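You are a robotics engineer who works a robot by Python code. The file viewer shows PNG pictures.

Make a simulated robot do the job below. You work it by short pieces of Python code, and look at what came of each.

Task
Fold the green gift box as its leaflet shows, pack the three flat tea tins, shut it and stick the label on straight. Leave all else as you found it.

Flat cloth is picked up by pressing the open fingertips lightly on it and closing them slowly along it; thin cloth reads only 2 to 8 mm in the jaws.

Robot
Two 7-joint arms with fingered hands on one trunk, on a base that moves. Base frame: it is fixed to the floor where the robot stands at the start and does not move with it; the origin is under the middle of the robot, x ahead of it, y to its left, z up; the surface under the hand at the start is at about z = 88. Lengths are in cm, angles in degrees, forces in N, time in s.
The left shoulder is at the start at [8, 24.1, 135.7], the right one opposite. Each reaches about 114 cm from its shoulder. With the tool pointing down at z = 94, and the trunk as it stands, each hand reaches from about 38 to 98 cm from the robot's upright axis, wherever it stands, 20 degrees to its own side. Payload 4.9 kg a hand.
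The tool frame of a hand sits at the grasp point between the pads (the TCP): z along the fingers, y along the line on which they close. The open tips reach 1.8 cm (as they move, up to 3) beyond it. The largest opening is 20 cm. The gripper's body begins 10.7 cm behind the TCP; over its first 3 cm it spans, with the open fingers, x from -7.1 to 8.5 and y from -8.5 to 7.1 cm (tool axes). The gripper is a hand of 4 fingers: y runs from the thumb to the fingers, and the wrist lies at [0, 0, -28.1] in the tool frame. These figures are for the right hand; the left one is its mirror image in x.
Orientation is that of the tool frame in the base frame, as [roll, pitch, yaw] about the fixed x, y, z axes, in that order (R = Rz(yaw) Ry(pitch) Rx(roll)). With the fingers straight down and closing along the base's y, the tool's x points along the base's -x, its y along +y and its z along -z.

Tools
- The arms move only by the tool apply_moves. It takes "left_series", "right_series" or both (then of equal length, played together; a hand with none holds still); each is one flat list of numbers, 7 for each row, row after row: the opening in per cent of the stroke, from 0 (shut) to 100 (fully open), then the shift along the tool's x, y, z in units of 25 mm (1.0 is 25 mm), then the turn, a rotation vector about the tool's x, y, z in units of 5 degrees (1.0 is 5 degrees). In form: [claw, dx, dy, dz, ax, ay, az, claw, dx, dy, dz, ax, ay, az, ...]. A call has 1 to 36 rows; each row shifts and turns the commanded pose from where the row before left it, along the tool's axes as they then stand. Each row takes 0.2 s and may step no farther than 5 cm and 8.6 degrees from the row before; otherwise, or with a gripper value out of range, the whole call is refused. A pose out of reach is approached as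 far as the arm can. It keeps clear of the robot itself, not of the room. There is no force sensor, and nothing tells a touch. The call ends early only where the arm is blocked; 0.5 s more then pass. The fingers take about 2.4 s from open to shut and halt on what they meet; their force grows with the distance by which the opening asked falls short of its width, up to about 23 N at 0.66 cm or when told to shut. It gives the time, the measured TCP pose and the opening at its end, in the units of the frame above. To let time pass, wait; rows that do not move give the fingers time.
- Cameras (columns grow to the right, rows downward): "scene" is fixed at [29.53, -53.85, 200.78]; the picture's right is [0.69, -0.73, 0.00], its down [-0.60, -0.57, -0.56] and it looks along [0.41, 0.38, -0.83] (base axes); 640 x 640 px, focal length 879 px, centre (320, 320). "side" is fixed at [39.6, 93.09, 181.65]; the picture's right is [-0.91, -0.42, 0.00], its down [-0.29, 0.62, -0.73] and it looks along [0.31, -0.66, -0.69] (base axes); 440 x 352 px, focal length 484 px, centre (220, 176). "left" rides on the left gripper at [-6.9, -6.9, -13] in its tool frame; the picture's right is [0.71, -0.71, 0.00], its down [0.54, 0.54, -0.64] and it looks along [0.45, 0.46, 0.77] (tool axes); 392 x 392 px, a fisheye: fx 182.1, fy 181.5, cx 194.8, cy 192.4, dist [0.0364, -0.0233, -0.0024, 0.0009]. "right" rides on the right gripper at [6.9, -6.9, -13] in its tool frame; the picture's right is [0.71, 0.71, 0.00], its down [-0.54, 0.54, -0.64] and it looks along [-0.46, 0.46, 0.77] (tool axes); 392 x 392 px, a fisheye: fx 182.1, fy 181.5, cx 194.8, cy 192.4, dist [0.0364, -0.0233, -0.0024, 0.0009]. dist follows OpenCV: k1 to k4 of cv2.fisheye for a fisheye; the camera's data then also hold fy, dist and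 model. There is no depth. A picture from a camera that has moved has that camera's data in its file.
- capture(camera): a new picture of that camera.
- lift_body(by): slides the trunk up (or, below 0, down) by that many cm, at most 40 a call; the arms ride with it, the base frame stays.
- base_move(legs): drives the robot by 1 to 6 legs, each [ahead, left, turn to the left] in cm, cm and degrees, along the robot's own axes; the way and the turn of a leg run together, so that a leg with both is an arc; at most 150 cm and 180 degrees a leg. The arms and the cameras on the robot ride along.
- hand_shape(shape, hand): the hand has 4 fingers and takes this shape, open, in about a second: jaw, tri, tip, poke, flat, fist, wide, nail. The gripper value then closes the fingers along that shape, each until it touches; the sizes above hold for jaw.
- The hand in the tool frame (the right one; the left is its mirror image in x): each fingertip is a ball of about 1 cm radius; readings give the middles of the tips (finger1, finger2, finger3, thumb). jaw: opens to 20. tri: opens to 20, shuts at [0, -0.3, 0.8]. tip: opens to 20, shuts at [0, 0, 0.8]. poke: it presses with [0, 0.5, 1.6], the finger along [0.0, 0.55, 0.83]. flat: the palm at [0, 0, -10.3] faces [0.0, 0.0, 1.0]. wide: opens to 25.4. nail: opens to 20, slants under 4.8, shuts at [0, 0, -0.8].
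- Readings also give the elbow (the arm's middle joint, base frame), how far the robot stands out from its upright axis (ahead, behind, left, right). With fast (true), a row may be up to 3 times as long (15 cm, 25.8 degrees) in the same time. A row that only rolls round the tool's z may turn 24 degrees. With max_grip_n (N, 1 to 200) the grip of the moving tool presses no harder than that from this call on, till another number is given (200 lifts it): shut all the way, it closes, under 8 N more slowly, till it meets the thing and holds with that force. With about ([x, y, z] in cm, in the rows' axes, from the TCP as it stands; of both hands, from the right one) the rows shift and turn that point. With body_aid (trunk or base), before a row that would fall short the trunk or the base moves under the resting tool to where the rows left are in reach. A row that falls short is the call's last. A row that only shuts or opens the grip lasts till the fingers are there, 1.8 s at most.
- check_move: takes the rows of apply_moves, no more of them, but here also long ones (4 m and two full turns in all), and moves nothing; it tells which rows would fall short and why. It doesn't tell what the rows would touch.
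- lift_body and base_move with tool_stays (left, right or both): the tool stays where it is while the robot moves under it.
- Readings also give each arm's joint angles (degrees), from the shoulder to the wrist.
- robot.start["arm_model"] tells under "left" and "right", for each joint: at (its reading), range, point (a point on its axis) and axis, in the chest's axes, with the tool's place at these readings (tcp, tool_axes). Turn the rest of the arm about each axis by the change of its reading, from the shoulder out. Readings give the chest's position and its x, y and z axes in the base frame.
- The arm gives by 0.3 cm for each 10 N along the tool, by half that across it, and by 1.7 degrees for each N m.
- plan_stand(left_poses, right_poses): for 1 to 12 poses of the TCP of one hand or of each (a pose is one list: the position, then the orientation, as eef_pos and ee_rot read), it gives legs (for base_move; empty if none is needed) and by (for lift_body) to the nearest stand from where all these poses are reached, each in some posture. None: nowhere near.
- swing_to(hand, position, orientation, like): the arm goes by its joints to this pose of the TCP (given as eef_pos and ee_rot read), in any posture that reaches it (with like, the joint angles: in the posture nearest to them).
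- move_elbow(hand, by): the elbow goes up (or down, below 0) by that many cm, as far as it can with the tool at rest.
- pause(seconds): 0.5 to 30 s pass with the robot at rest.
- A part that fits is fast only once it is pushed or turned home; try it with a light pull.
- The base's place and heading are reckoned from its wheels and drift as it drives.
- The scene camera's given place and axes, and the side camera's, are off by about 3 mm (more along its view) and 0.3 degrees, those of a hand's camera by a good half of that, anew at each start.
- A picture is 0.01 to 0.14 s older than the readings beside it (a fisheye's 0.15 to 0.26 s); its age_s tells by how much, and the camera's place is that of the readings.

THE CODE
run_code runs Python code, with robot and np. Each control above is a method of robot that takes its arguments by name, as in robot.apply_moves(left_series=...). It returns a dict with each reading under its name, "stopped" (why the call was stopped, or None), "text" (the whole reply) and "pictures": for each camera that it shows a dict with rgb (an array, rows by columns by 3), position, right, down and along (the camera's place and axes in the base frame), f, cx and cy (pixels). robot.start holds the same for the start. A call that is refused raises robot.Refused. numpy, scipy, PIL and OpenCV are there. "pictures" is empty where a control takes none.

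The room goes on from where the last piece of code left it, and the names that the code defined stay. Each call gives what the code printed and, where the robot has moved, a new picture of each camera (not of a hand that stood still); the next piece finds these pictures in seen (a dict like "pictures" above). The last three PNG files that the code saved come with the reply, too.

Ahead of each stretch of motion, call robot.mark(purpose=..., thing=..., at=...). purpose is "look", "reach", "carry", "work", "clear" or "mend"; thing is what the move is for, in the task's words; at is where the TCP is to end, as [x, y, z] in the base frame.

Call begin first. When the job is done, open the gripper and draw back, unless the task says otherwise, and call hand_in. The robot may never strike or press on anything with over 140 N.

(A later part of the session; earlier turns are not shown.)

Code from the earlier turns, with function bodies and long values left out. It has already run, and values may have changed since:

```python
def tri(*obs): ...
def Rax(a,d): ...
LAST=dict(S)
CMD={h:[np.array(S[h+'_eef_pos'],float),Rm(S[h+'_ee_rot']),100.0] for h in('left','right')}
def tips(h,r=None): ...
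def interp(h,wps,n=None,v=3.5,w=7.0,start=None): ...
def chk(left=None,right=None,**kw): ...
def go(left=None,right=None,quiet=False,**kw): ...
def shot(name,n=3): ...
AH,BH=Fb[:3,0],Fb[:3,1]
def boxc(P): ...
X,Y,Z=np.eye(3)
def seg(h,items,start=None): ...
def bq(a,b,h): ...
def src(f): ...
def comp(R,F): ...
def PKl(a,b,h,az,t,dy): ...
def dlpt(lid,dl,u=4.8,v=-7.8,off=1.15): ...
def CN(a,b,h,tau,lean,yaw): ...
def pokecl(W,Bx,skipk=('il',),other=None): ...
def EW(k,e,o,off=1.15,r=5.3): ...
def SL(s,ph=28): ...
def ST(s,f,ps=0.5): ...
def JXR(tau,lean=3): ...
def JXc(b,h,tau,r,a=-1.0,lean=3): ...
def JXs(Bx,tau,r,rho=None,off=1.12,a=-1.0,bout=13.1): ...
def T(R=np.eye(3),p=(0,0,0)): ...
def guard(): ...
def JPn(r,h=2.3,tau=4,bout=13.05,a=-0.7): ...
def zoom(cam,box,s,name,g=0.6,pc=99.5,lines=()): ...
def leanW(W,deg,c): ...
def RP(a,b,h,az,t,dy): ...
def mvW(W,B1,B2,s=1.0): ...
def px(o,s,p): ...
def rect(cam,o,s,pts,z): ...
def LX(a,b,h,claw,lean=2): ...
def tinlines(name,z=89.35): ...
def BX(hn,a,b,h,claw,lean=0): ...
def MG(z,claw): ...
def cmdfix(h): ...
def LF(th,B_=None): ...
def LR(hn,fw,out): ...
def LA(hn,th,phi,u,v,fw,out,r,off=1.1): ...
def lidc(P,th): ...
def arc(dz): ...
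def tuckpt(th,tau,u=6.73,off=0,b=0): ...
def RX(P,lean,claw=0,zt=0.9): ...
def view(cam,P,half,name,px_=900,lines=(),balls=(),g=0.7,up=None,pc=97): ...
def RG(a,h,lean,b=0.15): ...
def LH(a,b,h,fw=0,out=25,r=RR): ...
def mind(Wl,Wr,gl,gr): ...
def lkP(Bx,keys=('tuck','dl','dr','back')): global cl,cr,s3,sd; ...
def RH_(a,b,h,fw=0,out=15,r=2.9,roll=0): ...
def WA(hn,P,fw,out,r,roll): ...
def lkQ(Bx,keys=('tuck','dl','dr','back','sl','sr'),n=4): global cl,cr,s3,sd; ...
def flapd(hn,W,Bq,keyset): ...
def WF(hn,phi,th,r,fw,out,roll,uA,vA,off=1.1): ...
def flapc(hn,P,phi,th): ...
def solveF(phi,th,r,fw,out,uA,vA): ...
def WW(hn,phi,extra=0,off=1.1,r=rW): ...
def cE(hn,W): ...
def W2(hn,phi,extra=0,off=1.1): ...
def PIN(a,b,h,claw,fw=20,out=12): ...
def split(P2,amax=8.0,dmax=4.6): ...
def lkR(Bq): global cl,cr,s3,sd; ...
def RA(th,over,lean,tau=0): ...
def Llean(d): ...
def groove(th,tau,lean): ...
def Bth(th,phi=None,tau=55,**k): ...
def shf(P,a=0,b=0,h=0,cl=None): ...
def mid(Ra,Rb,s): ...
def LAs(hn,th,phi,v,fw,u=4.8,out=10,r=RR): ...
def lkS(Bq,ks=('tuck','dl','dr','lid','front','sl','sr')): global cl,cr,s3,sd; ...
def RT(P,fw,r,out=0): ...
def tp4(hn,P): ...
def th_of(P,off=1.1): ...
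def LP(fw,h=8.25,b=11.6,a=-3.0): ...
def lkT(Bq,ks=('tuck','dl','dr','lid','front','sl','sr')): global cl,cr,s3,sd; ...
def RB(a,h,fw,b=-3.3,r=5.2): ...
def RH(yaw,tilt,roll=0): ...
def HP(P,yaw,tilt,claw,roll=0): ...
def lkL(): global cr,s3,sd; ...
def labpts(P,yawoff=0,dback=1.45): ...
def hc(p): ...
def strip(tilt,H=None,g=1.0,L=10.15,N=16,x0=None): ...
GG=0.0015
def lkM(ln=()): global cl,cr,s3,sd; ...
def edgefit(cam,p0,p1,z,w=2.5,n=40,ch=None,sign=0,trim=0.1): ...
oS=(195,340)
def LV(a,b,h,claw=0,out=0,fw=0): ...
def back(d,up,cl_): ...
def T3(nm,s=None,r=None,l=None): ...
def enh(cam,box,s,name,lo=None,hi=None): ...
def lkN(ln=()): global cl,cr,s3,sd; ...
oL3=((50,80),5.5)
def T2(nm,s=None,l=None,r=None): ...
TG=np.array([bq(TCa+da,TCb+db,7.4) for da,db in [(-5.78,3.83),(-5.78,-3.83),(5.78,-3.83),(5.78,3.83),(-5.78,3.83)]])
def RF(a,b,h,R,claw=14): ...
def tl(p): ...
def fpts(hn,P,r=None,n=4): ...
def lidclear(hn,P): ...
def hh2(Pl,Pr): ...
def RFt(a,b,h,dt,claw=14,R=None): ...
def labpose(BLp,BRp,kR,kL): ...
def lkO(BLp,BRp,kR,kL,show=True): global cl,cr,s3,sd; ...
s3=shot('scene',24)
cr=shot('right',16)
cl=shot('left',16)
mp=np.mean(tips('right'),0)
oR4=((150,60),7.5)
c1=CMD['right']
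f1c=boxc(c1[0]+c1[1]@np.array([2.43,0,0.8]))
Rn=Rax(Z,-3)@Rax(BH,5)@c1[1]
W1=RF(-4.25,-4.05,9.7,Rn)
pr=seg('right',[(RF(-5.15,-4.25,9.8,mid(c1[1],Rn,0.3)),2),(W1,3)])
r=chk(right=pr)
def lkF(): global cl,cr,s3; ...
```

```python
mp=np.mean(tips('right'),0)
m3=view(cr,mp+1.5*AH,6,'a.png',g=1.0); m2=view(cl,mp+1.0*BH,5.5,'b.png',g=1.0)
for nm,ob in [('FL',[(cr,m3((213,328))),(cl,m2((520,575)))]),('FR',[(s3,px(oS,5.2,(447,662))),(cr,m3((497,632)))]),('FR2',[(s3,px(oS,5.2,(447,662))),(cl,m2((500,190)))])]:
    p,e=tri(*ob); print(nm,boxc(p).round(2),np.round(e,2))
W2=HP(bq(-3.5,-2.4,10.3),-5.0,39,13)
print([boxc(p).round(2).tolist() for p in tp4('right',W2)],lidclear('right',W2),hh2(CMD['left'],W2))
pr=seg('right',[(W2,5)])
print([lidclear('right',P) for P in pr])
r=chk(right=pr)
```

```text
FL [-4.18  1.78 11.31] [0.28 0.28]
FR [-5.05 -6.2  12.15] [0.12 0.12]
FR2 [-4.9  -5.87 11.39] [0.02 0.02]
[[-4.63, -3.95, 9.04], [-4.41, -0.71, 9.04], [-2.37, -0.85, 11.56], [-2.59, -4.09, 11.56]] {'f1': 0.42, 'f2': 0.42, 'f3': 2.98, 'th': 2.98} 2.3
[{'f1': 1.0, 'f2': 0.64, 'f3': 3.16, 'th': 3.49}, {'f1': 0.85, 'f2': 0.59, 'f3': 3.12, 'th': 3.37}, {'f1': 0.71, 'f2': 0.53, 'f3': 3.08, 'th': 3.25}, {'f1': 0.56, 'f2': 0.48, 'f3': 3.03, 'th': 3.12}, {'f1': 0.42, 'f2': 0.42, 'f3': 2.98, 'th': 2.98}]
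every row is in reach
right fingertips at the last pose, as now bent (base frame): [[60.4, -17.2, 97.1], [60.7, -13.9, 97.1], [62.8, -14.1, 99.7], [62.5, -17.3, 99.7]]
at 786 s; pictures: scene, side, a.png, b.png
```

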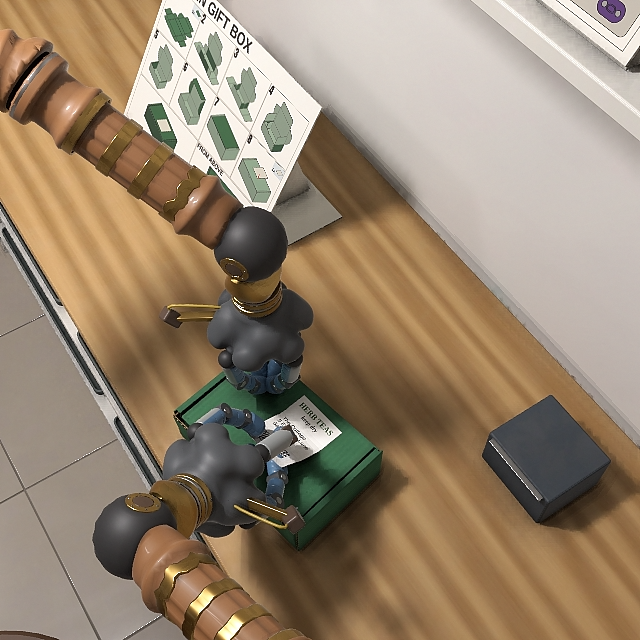

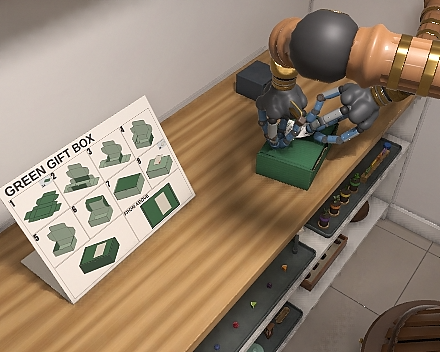

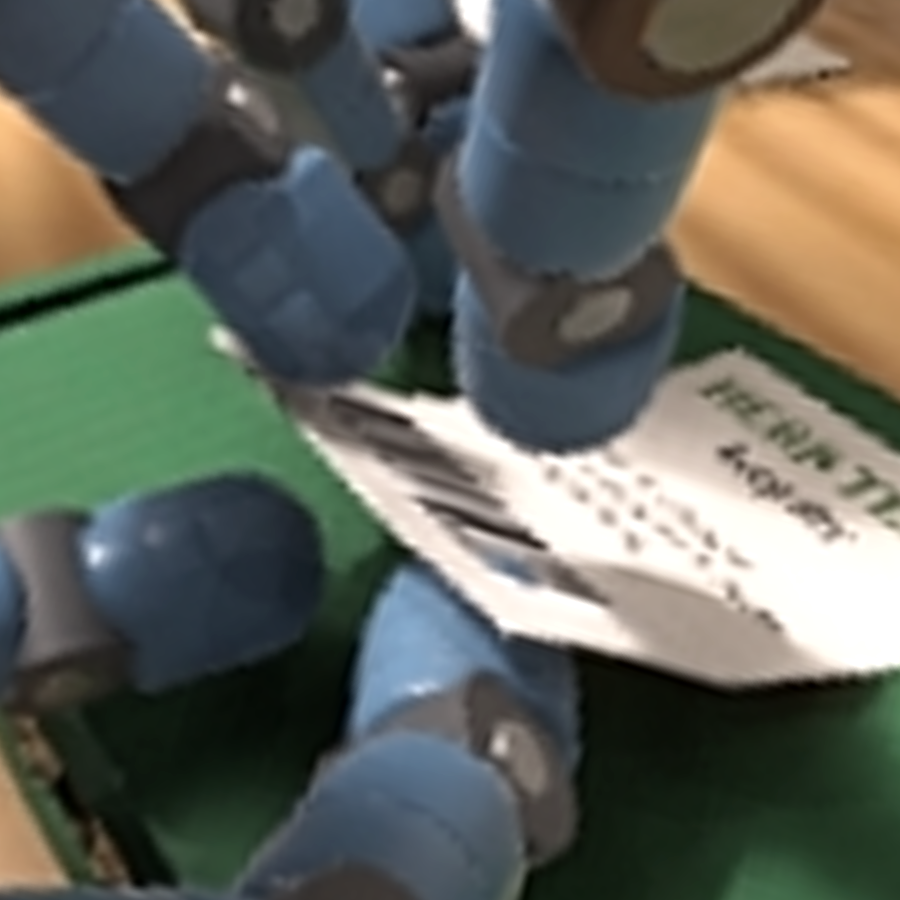

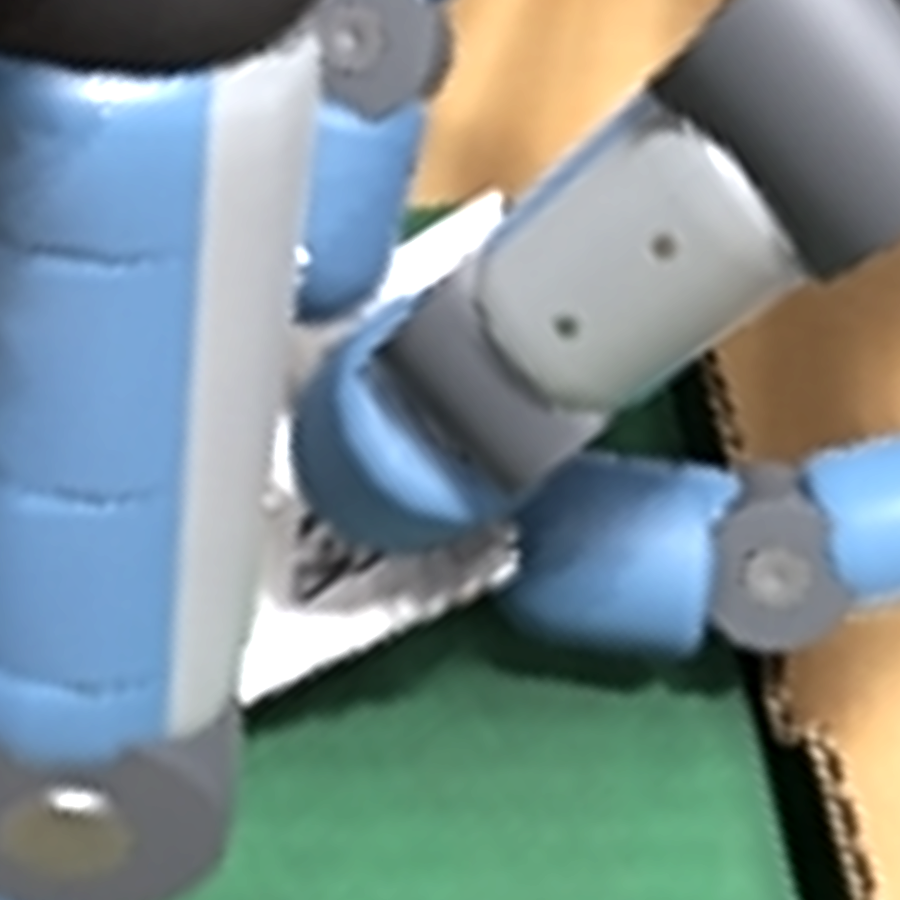

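```python
W2=HP(bq(-3.4,-2.38,10.5),-5.0,38,14)
pr=seg('right',[(W2,5)])
r=chk(right=pr)
if 'every row' in r['text']:
    robot.mark(purpose='mend',thing='label',at=pr[-1][0].round(1).tolist())
    go(right=pr)
    lkF(); zoom(cr,(130,60,270,230),6,'a.png',g=0.9)
```

```text
every row is in reach
right fingertips at the last pose, as now bent (base frame): [[60.5, -17.2, 97.3], [60.9, -13.9, 97.3], [62.9, -14.1, 99.9], [62.6, -17.3, 99.9]]
t 787.6 stopped None
right jaw p [ 61.18 -15.61  99.08] err [ 0.1  -0.04 -0.01] rerr [0.17 0.34 0.17] gap 2.9 q [53.8, 65.7, -124.7, 131.9, -2.8, -88.3, -38.1] elb [33.82, -54.24, 123.62]
   tips tool [[2.42, 0.02, 0.75], [-0.05, 2.36, 0.81], [-2.32, 0.04, 0.88], [0.0, -2.32, 0.83]]
   tips base [[60.56, -17.26, 97.26], [60.95, -13.88, 97.3], [63.0, -14.09, 99.8], [62.7, -17.39, 99.85]]
R [[-4.52, -4.04, 9.16], [-4.19, -0.65, 9.2], [-2.13, -0.83, 11.7], [-2.37, -4.13, 11.75]] 
L [3.86 6.14 8.49]
at 788 s; pictures: scene, right, side, c.png, b.png, a.png
```

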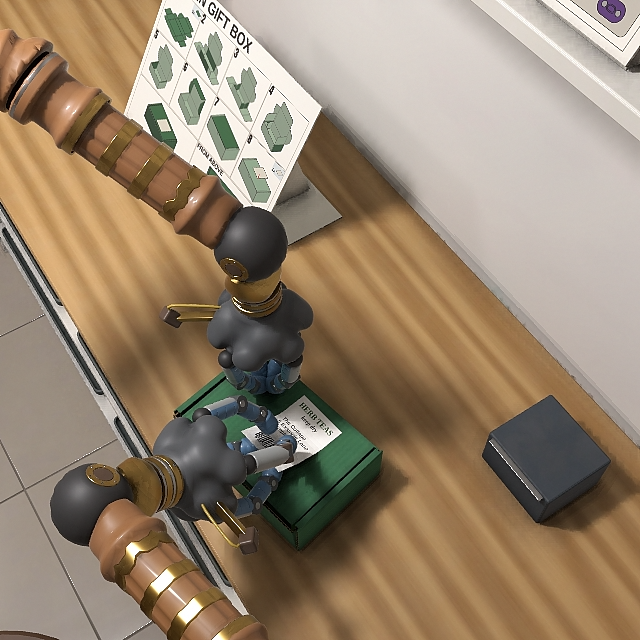

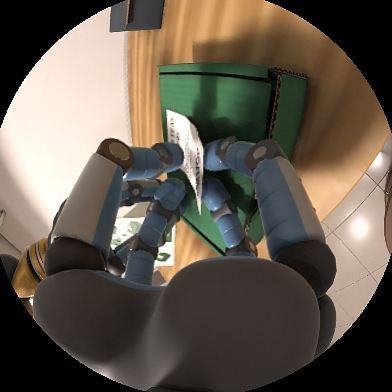

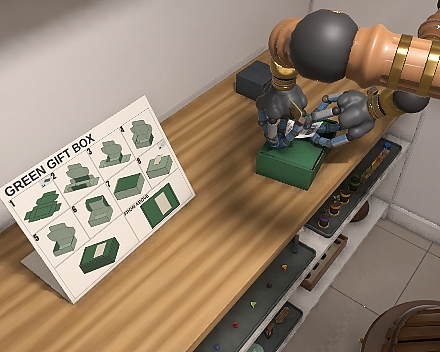

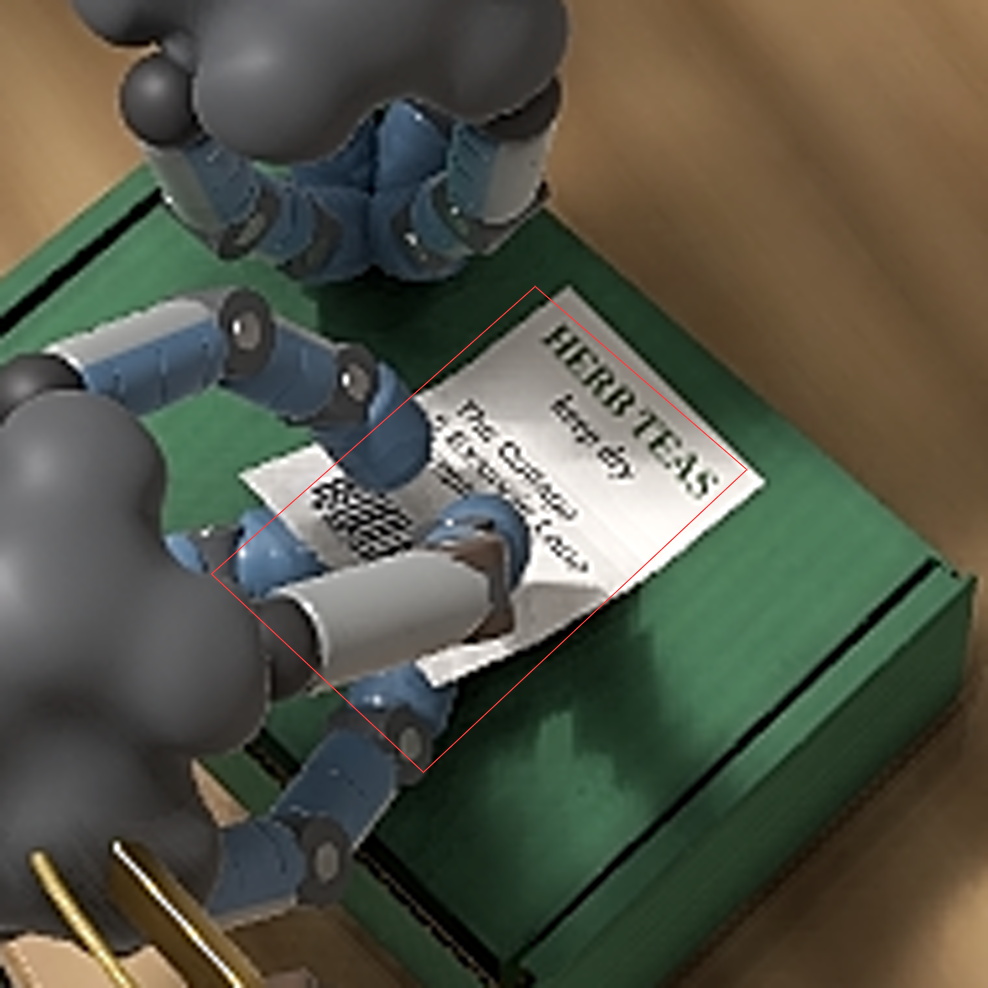

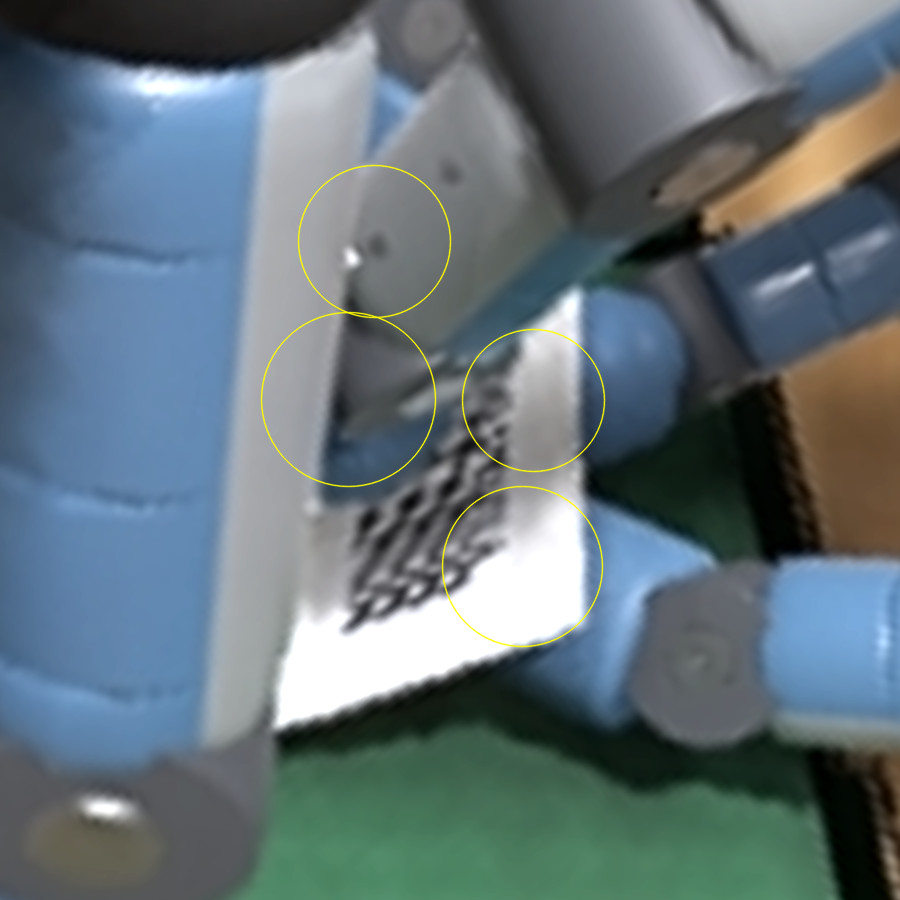

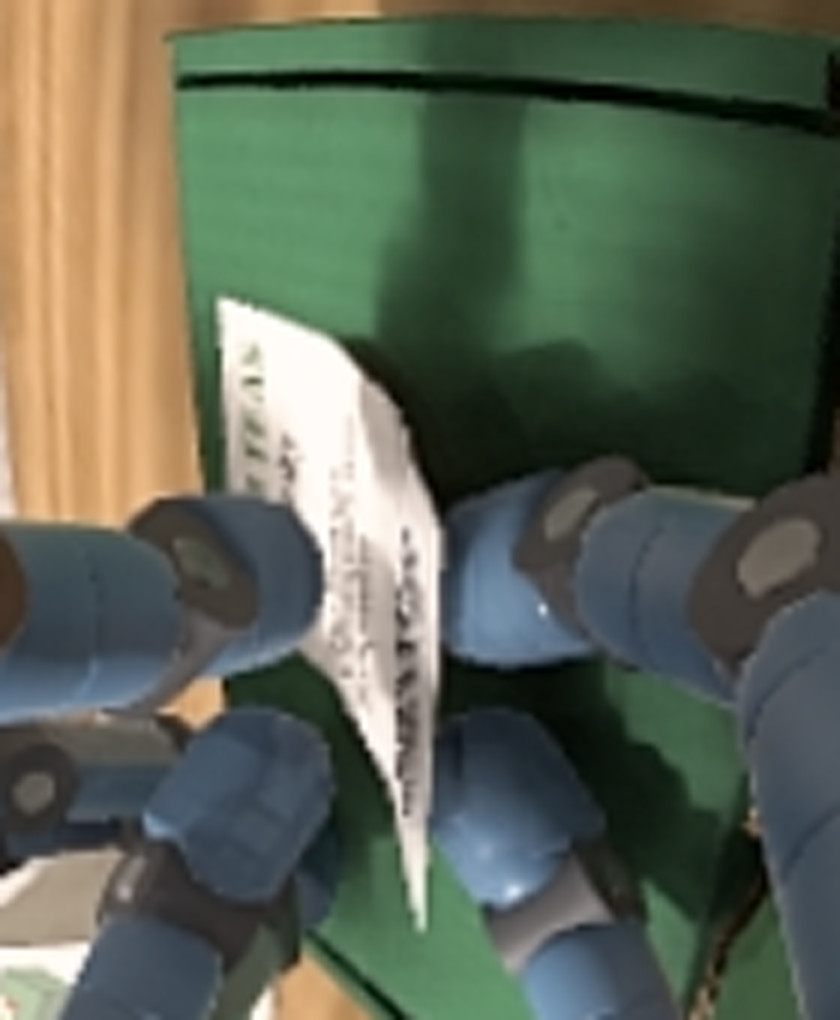

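```python
c1=CMD['right']
W=HP(bq(-3.5,-2.36,10.45),-5.0,38,0)
robot.mark(purpose='mend',thing='label',at=W[0].round(1).tolist())
go(right=[W]*5,max_grip_n=8)
lkF(); zoom(cr,(130,60,270,230),6,'a.png',g=0.9)
```

```text
t 789.0 stopped None
right jaw p [ 60.96 -15.54  99.04] err [-0.02  0.   -0.  ] rerr [-0.04  0.39  0.41] gap 0.13 q [53.9, 65.8, -124.9, 132.1, -3.0, -88.5, -38.1] elb [34.14, -54.25, 124.13]
   tips tool [[1.1, -0.01, 1.01], [0.0, 1.32, 1.01], [-1.24, -0.01, 0.94], [0.05, -1.25, 0.87]]
   tips base [[61.21, -16.35, 97.81], [61.25, -14.63, 97.68], [62.31, -14.78, 99.15], [62.09, -16.55, 99.17]]
R [[-3.89, -3.12, 9.71], [-3.88, -1.4, 9.58], [-2.81, -1.53, 11.05], [-3.0, -3.31, 11.07]] 
L [3.86 6.13 8.49]
at 789 s; pictures: scene, right, side, c.png, b.png, a.png
```

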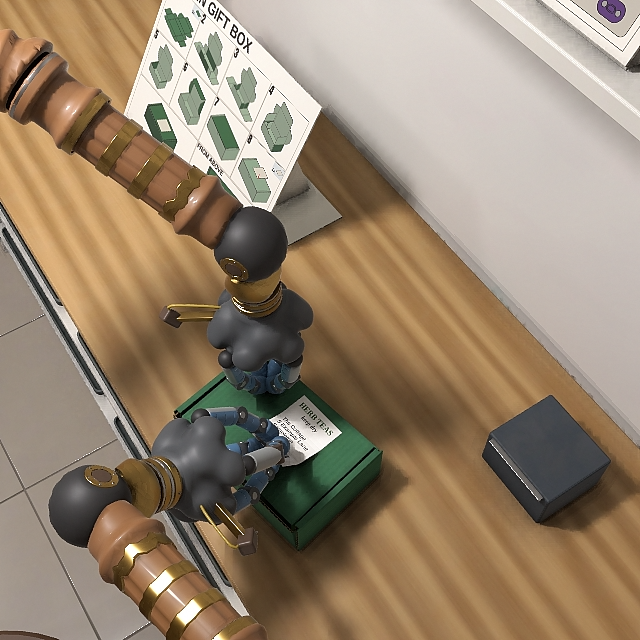

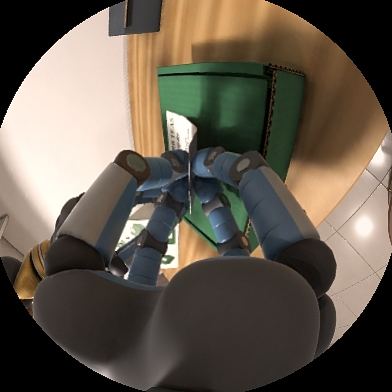

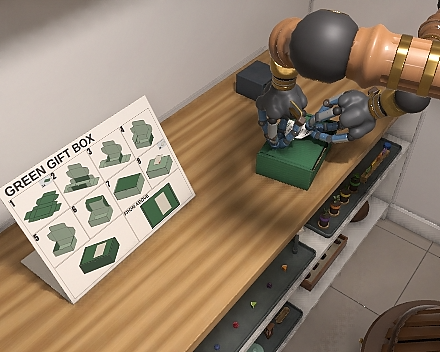

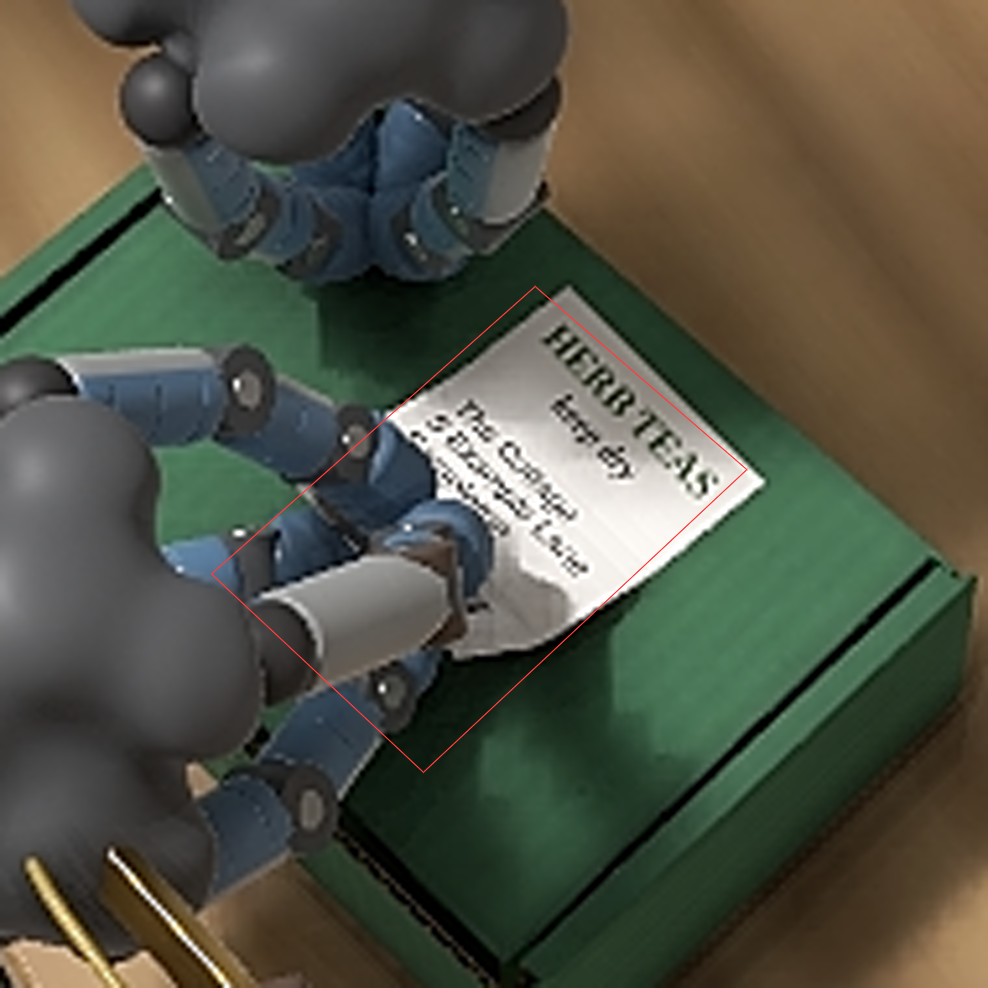

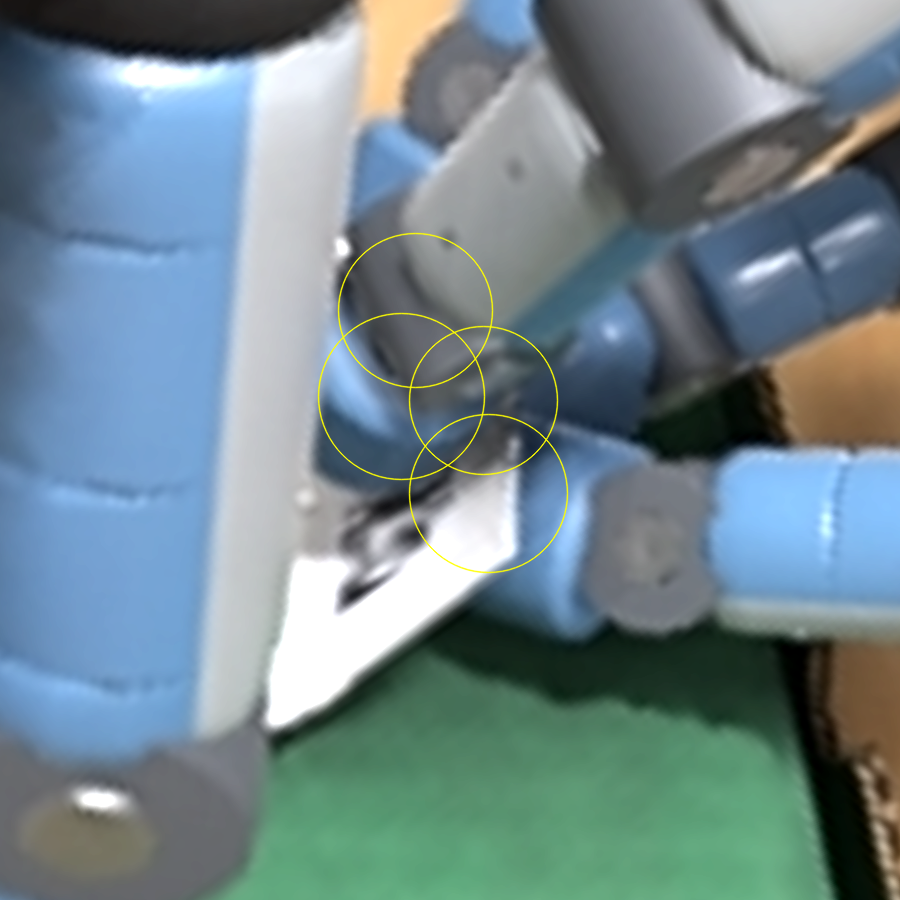

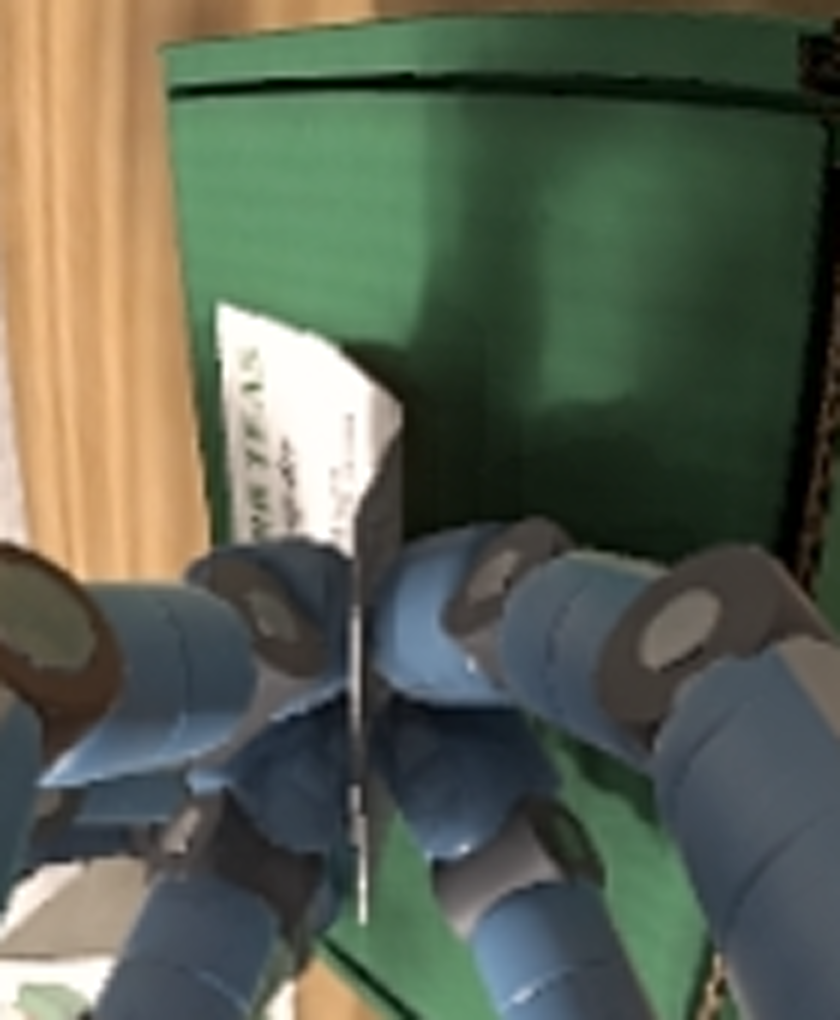

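```python
pr=[HP(bq(a,-2.36,h),-5.0,t,0) for a,h,t in [(-3.55,10.8,37),(-3.55,11.3,35),(-3.5,11.9,32.5),(-3.35,12.5,30),(-3.1,13.1,27.5),(-2.8,13.65,25),(-2.5,14.1,23)]]
print([hh2(CMD['left'],P) for P in pr])
r=chk(right=pr)
if 'every row' in r['text']:
    robot.mark(purpose='mend',thing='label',at=pr[-1][0].round(1).tolist())
    go(right=pr)
    lkF(); zoom(cr,(130,60,290,230),6,'a.png',g=0.9); sd=shot('side',8); zoom(sd,(265,95,335,150),14,'b.png',g=1.0)
```

```text
[3.1, 3.2, 3.3, 3.4, 3.2, 3.0, 2.7]
every row is in reach
right fingertips at the last pose, as now bent (base frame): [[62.3, -16.4, 101.5], [62.5, -14.7, 101.3], [63.2, -14.8, 102.9], [63.0, -16.6, 103.0]]
t 790.7 stopped None
right jaw p [ 61.84 -15.51 102.48] err [-0.04  0.04 -0.03] rerr [0.07 0.16 0.09] gap 0.26 q [52.6, 65.1, -130.6, 131.8, -22.0, -93.1, -33.7] elb [34.46, -53.58, 123.43]
   tips tool [[1.1, 0.07, 0.87], [0.02, 1.07, 0.87], [-1.06, 0.04, 0.95], [-0.04, -1.11, 0.76]]
   tips base [[62.25, -16.28, 101.38], [62.4, -14.81, 101.43], [63.06, -14.83, 102.77], [62.79, -16.35, 102.93]]
R [[-2.85, -3.03, 13.28], [-2.72, -1.56, 13.33], [-2.06, -1.57, 14.67], [-2.31, -3.09, 14.83]] 
L [3.86 6.13 8.49]
at 791 s; pictures: scene, right, side, c.png, a.png, b.png
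```

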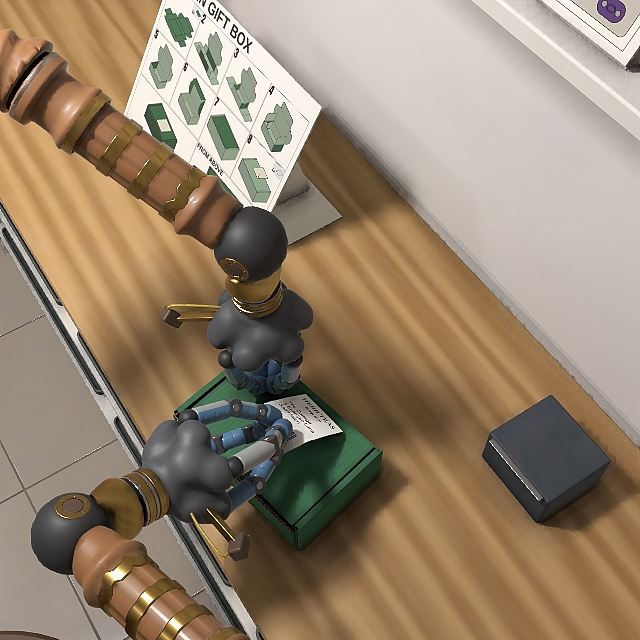

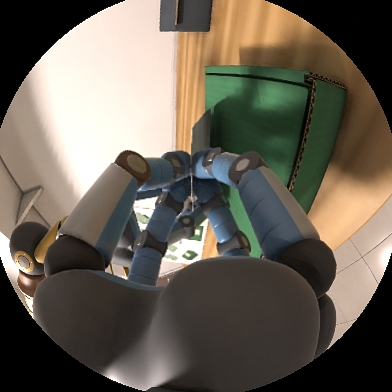

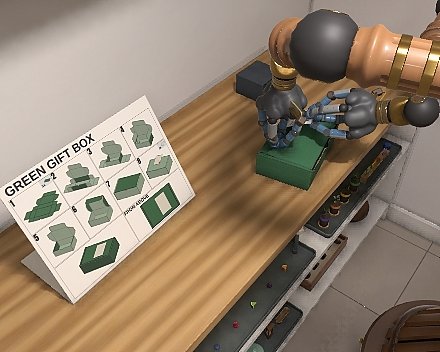

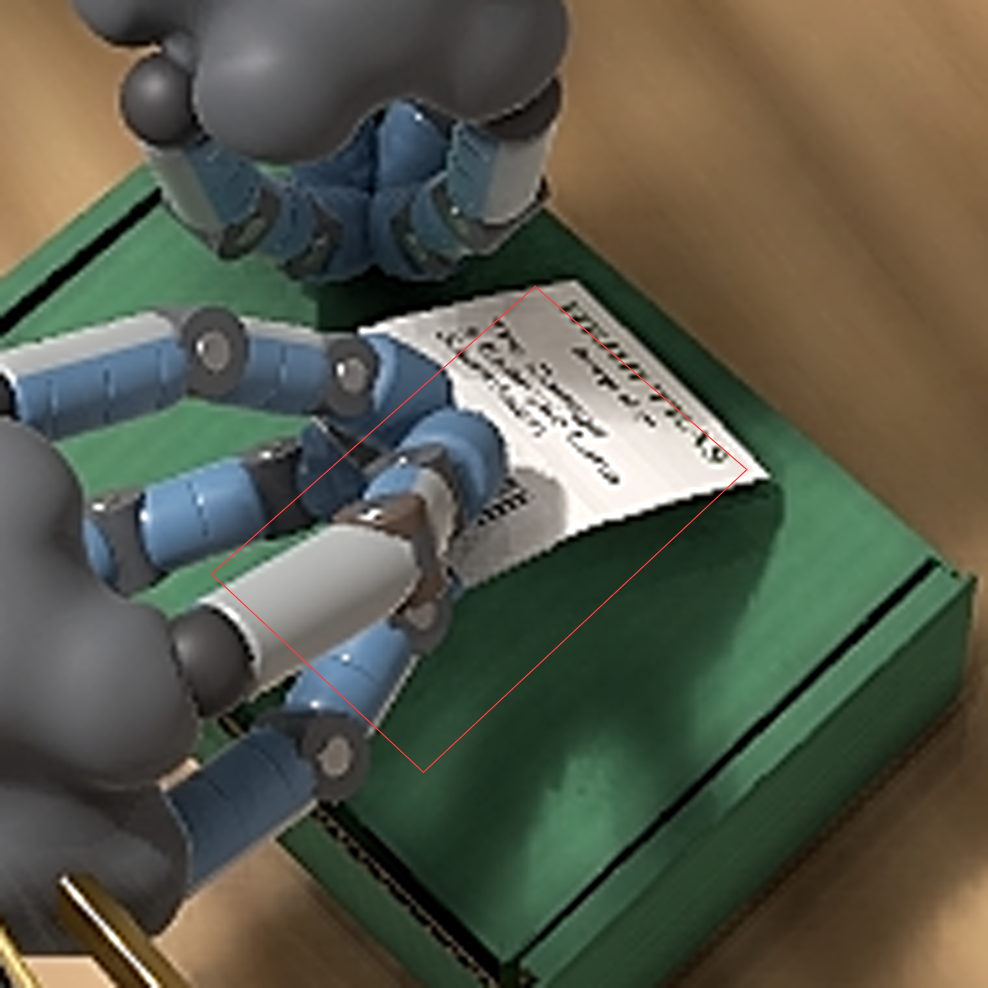

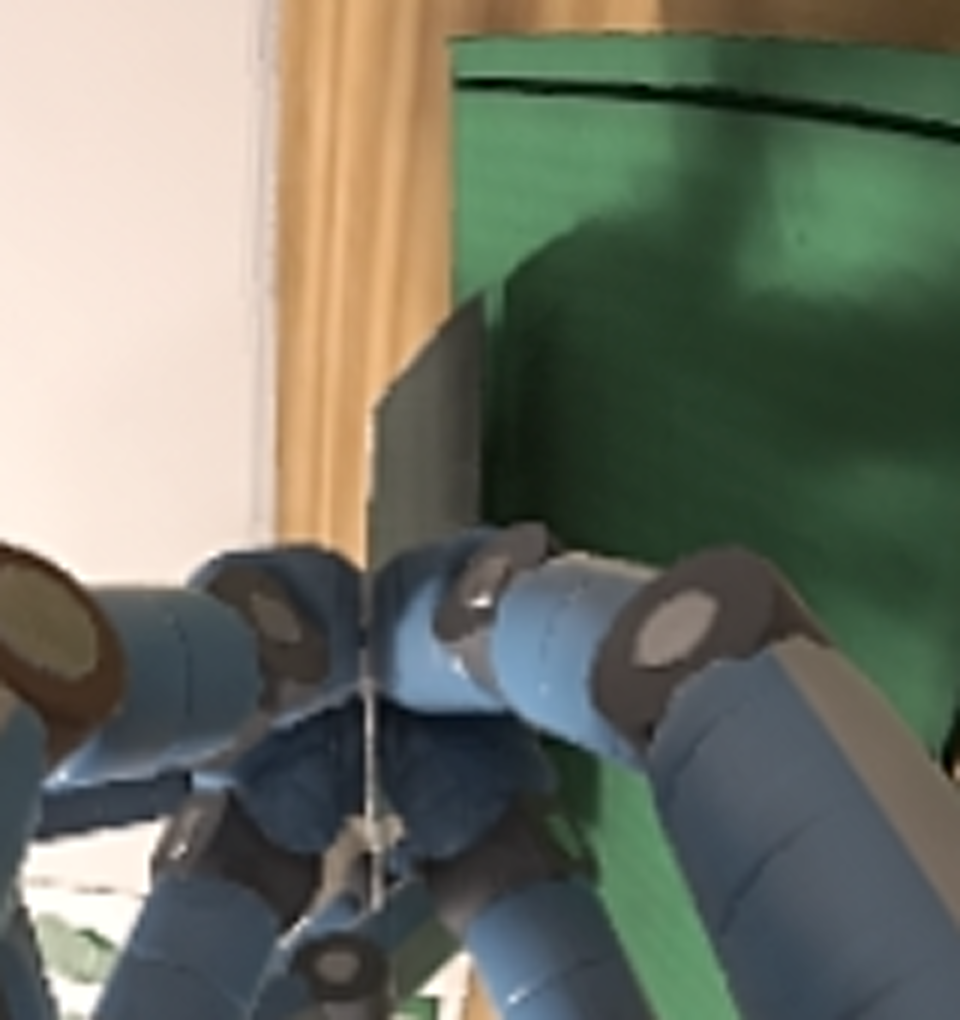

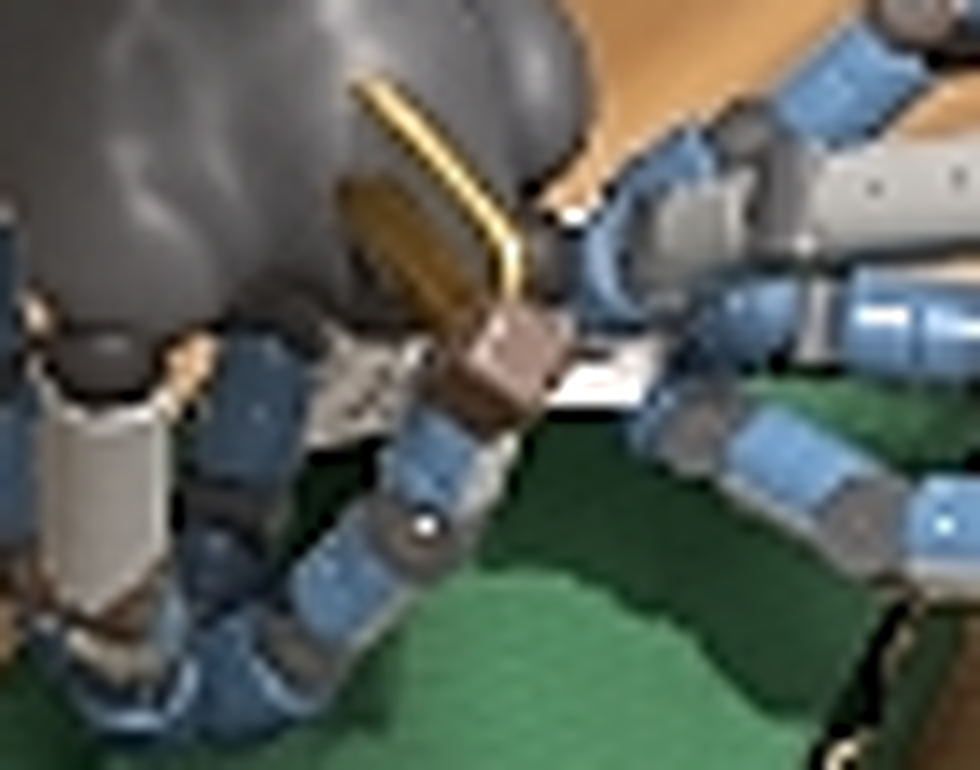

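```python
guard()
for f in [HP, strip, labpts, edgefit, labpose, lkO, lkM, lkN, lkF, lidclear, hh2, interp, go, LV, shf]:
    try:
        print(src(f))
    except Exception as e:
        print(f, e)
print(GG, TG)
print(CMD)
```

```text
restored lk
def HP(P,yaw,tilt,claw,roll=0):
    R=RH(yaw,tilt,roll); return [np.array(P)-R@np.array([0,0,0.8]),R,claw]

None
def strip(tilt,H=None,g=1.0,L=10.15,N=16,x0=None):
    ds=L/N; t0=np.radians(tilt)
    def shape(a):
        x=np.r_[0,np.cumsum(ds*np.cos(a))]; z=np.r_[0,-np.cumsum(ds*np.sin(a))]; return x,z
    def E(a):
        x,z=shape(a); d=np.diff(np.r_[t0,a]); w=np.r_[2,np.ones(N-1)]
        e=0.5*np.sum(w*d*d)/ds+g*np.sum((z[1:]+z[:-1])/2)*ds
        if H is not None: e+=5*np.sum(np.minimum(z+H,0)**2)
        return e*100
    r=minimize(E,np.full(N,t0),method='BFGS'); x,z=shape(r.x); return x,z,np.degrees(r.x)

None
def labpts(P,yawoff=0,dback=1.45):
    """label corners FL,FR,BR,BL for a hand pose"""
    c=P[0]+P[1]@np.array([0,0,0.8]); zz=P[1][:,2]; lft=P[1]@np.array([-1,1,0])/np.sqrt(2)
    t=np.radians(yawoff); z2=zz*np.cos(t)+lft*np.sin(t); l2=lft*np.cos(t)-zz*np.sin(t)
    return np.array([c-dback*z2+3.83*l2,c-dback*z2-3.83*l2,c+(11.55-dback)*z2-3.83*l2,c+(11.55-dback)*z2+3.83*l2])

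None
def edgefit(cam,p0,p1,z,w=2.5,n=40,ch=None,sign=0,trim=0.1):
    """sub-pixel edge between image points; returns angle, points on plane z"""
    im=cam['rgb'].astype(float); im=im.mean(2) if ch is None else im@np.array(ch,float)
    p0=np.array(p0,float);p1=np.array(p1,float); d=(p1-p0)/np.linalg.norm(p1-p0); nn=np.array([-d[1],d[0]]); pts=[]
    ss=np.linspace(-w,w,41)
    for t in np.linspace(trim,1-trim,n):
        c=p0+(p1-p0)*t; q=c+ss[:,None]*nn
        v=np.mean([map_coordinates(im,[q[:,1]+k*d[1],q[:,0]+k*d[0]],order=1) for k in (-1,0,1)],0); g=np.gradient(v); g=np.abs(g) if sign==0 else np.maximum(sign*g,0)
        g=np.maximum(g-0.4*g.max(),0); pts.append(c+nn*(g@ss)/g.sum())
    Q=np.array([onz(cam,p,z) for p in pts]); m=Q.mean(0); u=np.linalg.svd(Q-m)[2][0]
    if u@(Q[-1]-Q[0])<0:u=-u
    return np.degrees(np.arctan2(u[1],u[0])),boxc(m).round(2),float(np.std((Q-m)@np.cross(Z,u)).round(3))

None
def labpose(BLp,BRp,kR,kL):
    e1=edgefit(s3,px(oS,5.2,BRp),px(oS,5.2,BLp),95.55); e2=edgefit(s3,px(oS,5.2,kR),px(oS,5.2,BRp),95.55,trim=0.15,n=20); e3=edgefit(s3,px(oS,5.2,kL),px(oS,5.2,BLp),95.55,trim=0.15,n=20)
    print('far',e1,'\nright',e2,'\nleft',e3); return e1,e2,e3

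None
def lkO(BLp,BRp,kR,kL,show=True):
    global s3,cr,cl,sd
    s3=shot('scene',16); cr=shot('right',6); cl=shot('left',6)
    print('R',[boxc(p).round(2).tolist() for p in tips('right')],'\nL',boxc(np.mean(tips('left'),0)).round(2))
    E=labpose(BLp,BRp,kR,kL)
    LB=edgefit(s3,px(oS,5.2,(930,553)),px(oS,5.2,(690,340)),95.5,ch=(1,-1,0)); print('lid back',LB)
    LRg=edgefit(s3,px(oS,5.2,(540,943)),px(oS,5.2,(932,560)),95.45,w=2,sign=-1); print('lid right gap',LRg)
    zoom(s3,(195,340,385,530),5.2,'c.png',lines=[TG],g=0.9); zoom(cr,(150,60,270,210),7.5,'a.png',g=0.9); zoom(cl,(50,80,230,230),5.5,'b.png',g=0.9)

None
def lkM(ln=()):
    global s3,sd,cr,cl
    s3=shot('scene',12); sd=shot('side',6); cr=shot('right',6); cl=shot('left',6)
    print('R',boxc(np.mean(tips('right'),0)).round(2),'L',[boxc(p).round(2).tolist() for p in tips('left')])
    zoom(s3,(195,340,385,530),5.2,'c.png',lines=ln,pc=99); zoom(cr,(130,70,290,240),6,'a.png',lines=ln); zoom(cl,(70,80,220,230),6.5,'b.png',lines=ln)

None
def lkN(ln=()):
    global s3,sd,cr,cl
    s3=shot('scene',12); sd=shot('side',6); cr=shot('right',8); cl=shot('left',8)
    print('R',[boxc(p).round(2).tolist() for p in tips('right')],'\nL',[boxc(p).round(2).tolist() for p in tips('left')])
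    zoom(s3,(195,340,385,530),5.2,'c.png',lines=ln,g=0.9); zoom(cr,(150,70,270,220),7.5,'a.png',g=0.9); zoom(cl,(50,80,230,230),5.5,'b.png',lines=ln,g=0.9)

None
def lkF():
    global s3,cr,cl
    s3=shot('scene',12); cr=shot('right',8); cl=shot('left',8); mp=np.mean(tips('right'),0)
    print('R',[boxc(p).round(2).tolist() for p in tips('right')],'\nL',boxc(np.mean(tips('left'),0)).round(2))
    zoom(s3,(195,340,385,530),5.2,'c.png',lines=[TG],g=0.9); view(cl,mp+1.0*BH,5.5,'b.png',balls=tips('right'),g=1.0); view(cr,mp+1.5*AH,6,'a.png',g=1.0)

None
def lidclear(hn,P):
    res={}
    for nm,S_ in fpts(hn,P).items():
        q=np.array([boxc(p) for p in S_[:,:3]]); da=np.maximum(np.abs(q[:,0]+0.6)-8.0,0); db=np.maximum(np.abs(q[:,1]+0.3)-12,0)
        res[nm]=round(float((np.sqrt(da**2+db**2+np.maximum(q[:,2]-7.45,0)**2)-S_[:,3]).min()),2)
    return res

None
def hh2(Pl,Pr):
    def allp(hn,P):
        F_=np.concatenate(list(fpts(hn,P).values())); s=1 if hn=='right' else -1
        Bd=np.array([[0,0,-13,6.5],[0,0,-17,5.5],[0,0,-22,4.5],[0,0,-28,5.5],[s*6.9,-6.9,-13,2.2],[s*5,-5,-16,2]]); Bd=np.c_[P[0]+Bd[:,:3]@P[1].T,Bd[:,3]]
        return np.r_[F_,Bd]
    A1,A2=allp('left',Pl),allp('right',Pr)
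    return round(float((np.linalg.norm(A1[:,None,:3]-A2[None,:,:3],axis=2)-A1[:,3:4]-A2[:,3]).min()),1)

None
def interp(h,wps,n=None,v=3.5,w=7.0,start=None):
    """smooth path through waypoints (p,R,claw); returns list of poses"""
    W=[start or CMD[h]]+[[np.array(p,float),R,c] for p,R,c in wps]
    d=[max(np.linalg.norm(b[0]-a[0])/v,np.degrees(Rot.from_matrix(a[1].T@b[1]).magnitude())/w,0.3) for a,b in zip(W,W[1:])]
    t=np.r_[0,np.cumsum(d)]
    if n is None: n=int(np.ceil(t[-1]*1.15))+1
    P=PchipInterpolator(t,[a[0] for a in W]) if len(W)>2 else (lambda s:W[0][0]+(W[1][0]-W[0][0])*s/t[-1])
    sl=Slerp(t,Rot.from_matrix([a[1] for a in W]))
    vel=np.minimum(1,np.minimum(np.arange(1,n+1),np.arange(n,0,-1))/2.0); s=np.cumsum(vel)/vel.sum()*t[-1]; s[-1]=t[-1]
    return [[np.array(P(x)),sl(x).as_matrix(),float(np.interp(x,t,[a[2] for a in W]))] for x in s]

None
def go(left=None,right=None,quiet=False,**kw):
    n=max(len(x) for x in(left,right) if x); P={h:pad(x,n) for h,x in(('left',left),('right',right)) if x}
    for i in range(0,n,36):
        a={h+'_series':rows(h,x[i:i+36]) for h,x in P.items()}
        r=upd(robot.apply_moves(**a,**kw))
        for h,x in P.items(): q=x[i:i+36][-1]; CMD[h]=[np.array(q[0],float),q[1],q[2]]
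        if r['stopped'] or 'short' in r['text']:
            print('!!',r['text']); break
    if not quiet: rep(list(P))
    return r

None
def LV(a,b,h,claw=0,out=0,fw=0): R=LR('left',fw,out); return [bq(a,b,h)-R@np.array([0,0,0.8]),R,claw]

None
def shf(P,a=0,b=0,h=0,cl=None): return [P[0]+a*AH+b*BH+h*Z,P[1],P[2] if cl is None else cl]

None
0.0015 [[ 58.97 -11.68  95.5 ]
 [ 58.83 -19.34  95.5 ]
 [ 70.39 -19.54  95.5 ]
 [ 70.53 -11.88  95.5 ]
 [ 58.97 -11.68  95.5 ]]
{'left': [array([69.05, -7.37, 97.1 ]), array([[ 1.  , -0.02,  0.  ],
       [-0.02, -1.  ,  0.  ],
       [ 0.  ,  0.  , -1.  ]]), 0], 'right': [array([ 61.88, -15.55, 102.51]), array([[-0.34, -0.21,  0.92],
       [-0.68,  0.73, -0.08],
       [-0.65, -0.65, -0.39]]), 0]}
at 791 s; pictures: none, as the robot has not moved
```

```python
lkN([TG])
print(LAST.keys())
print(LAST.get('text'))
```

```text
R [[-2.85, -3.03, 13.28], [-2.72, -1.56, 13.33], [-2.06, -1.57, 14.67], [-2.31, -3.09, 14.83]] 
L [[2.83, 6.1, 8.48], [3.78, 5.13, 8.53], [4.95, 6.18, 8.44], [3.89, 7.09, 8.52]]
dict_keys(['stopped', 'text', 'time_s', 'left_eef_pos', 'left_ee_rot', 'left_finger_gap', 'left_shape', 'left_fingertips', 'left_joint angles', 'left_elbow', 'right_eef_pos', 'right_ee_rot', 'right_finger_gap', 'right_shape', 'right_fingertips', 'right_joint angles', 'right_elbow', 'trunk travel left (down, up)', 'robot x, y, heading', 'stands out', 'chest position', 'chest axes', 'pictures', 'arm_model', "left joints allow a turn about the tool's z of", "right joints allow a turn about the tool's z of", 'right hand out of reach, approached as far as the arm can'])
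time_s: 790.7
left_eef_pos: [69.15, -7.28, 97.57]
left_ee_rot: [179.5, -0.7, -1.3]
left_finger_gap: 0.0
left_shape: jaw
left_fingertips: [[-1.08, -0.01, 0.98], [-0.12, 0.95, 0.95], [1.04, -0.11, 1.04], [-0.02, -1.01, 0.94]]
left_joint angles: [7.1, 94.3, -120.6, 82.1, 98.8, -59.7, -19.7]
left_elbow: [52.93, 26.14, 145.41]
right_eef_pos: [61.84, -15.51, 102.48]
right_ee_rot: [-121.2, 40.6, -116.4]
right_finger_gap: 0.26
right_shape: jaw
right_fingertips: [[1.1, 0.07, 0.87], [0.02, 1.07, 0.87], [-1.06, 0.04, 0.95], [-0.04, -1.11, 0.76]]
right_joint angles: [52.6, 65.1, -130.6, 131.8, -22.0, -93.1, -33.7]
right_elbow: [34.46, -53.58, 123.43]
right joints allow a turn about the tool's z of: [250.0, -180.0]
trunk travel left (down, up): [-46.2, 37.8]
robot x, y, heading: [0.25, -0.18, -0.2]
stands out: [76.2, 30.0, 34.5, 61.6]
chest position: [0.53, -0.26, 144.44]
chest axes: [[1.0, 0.0, -0.0038], [0.0, 1.0, 0.0011], [0.0038, -0.0011, 1.0]]
at 791 s; pictures: c.png, a.png, b.png
```

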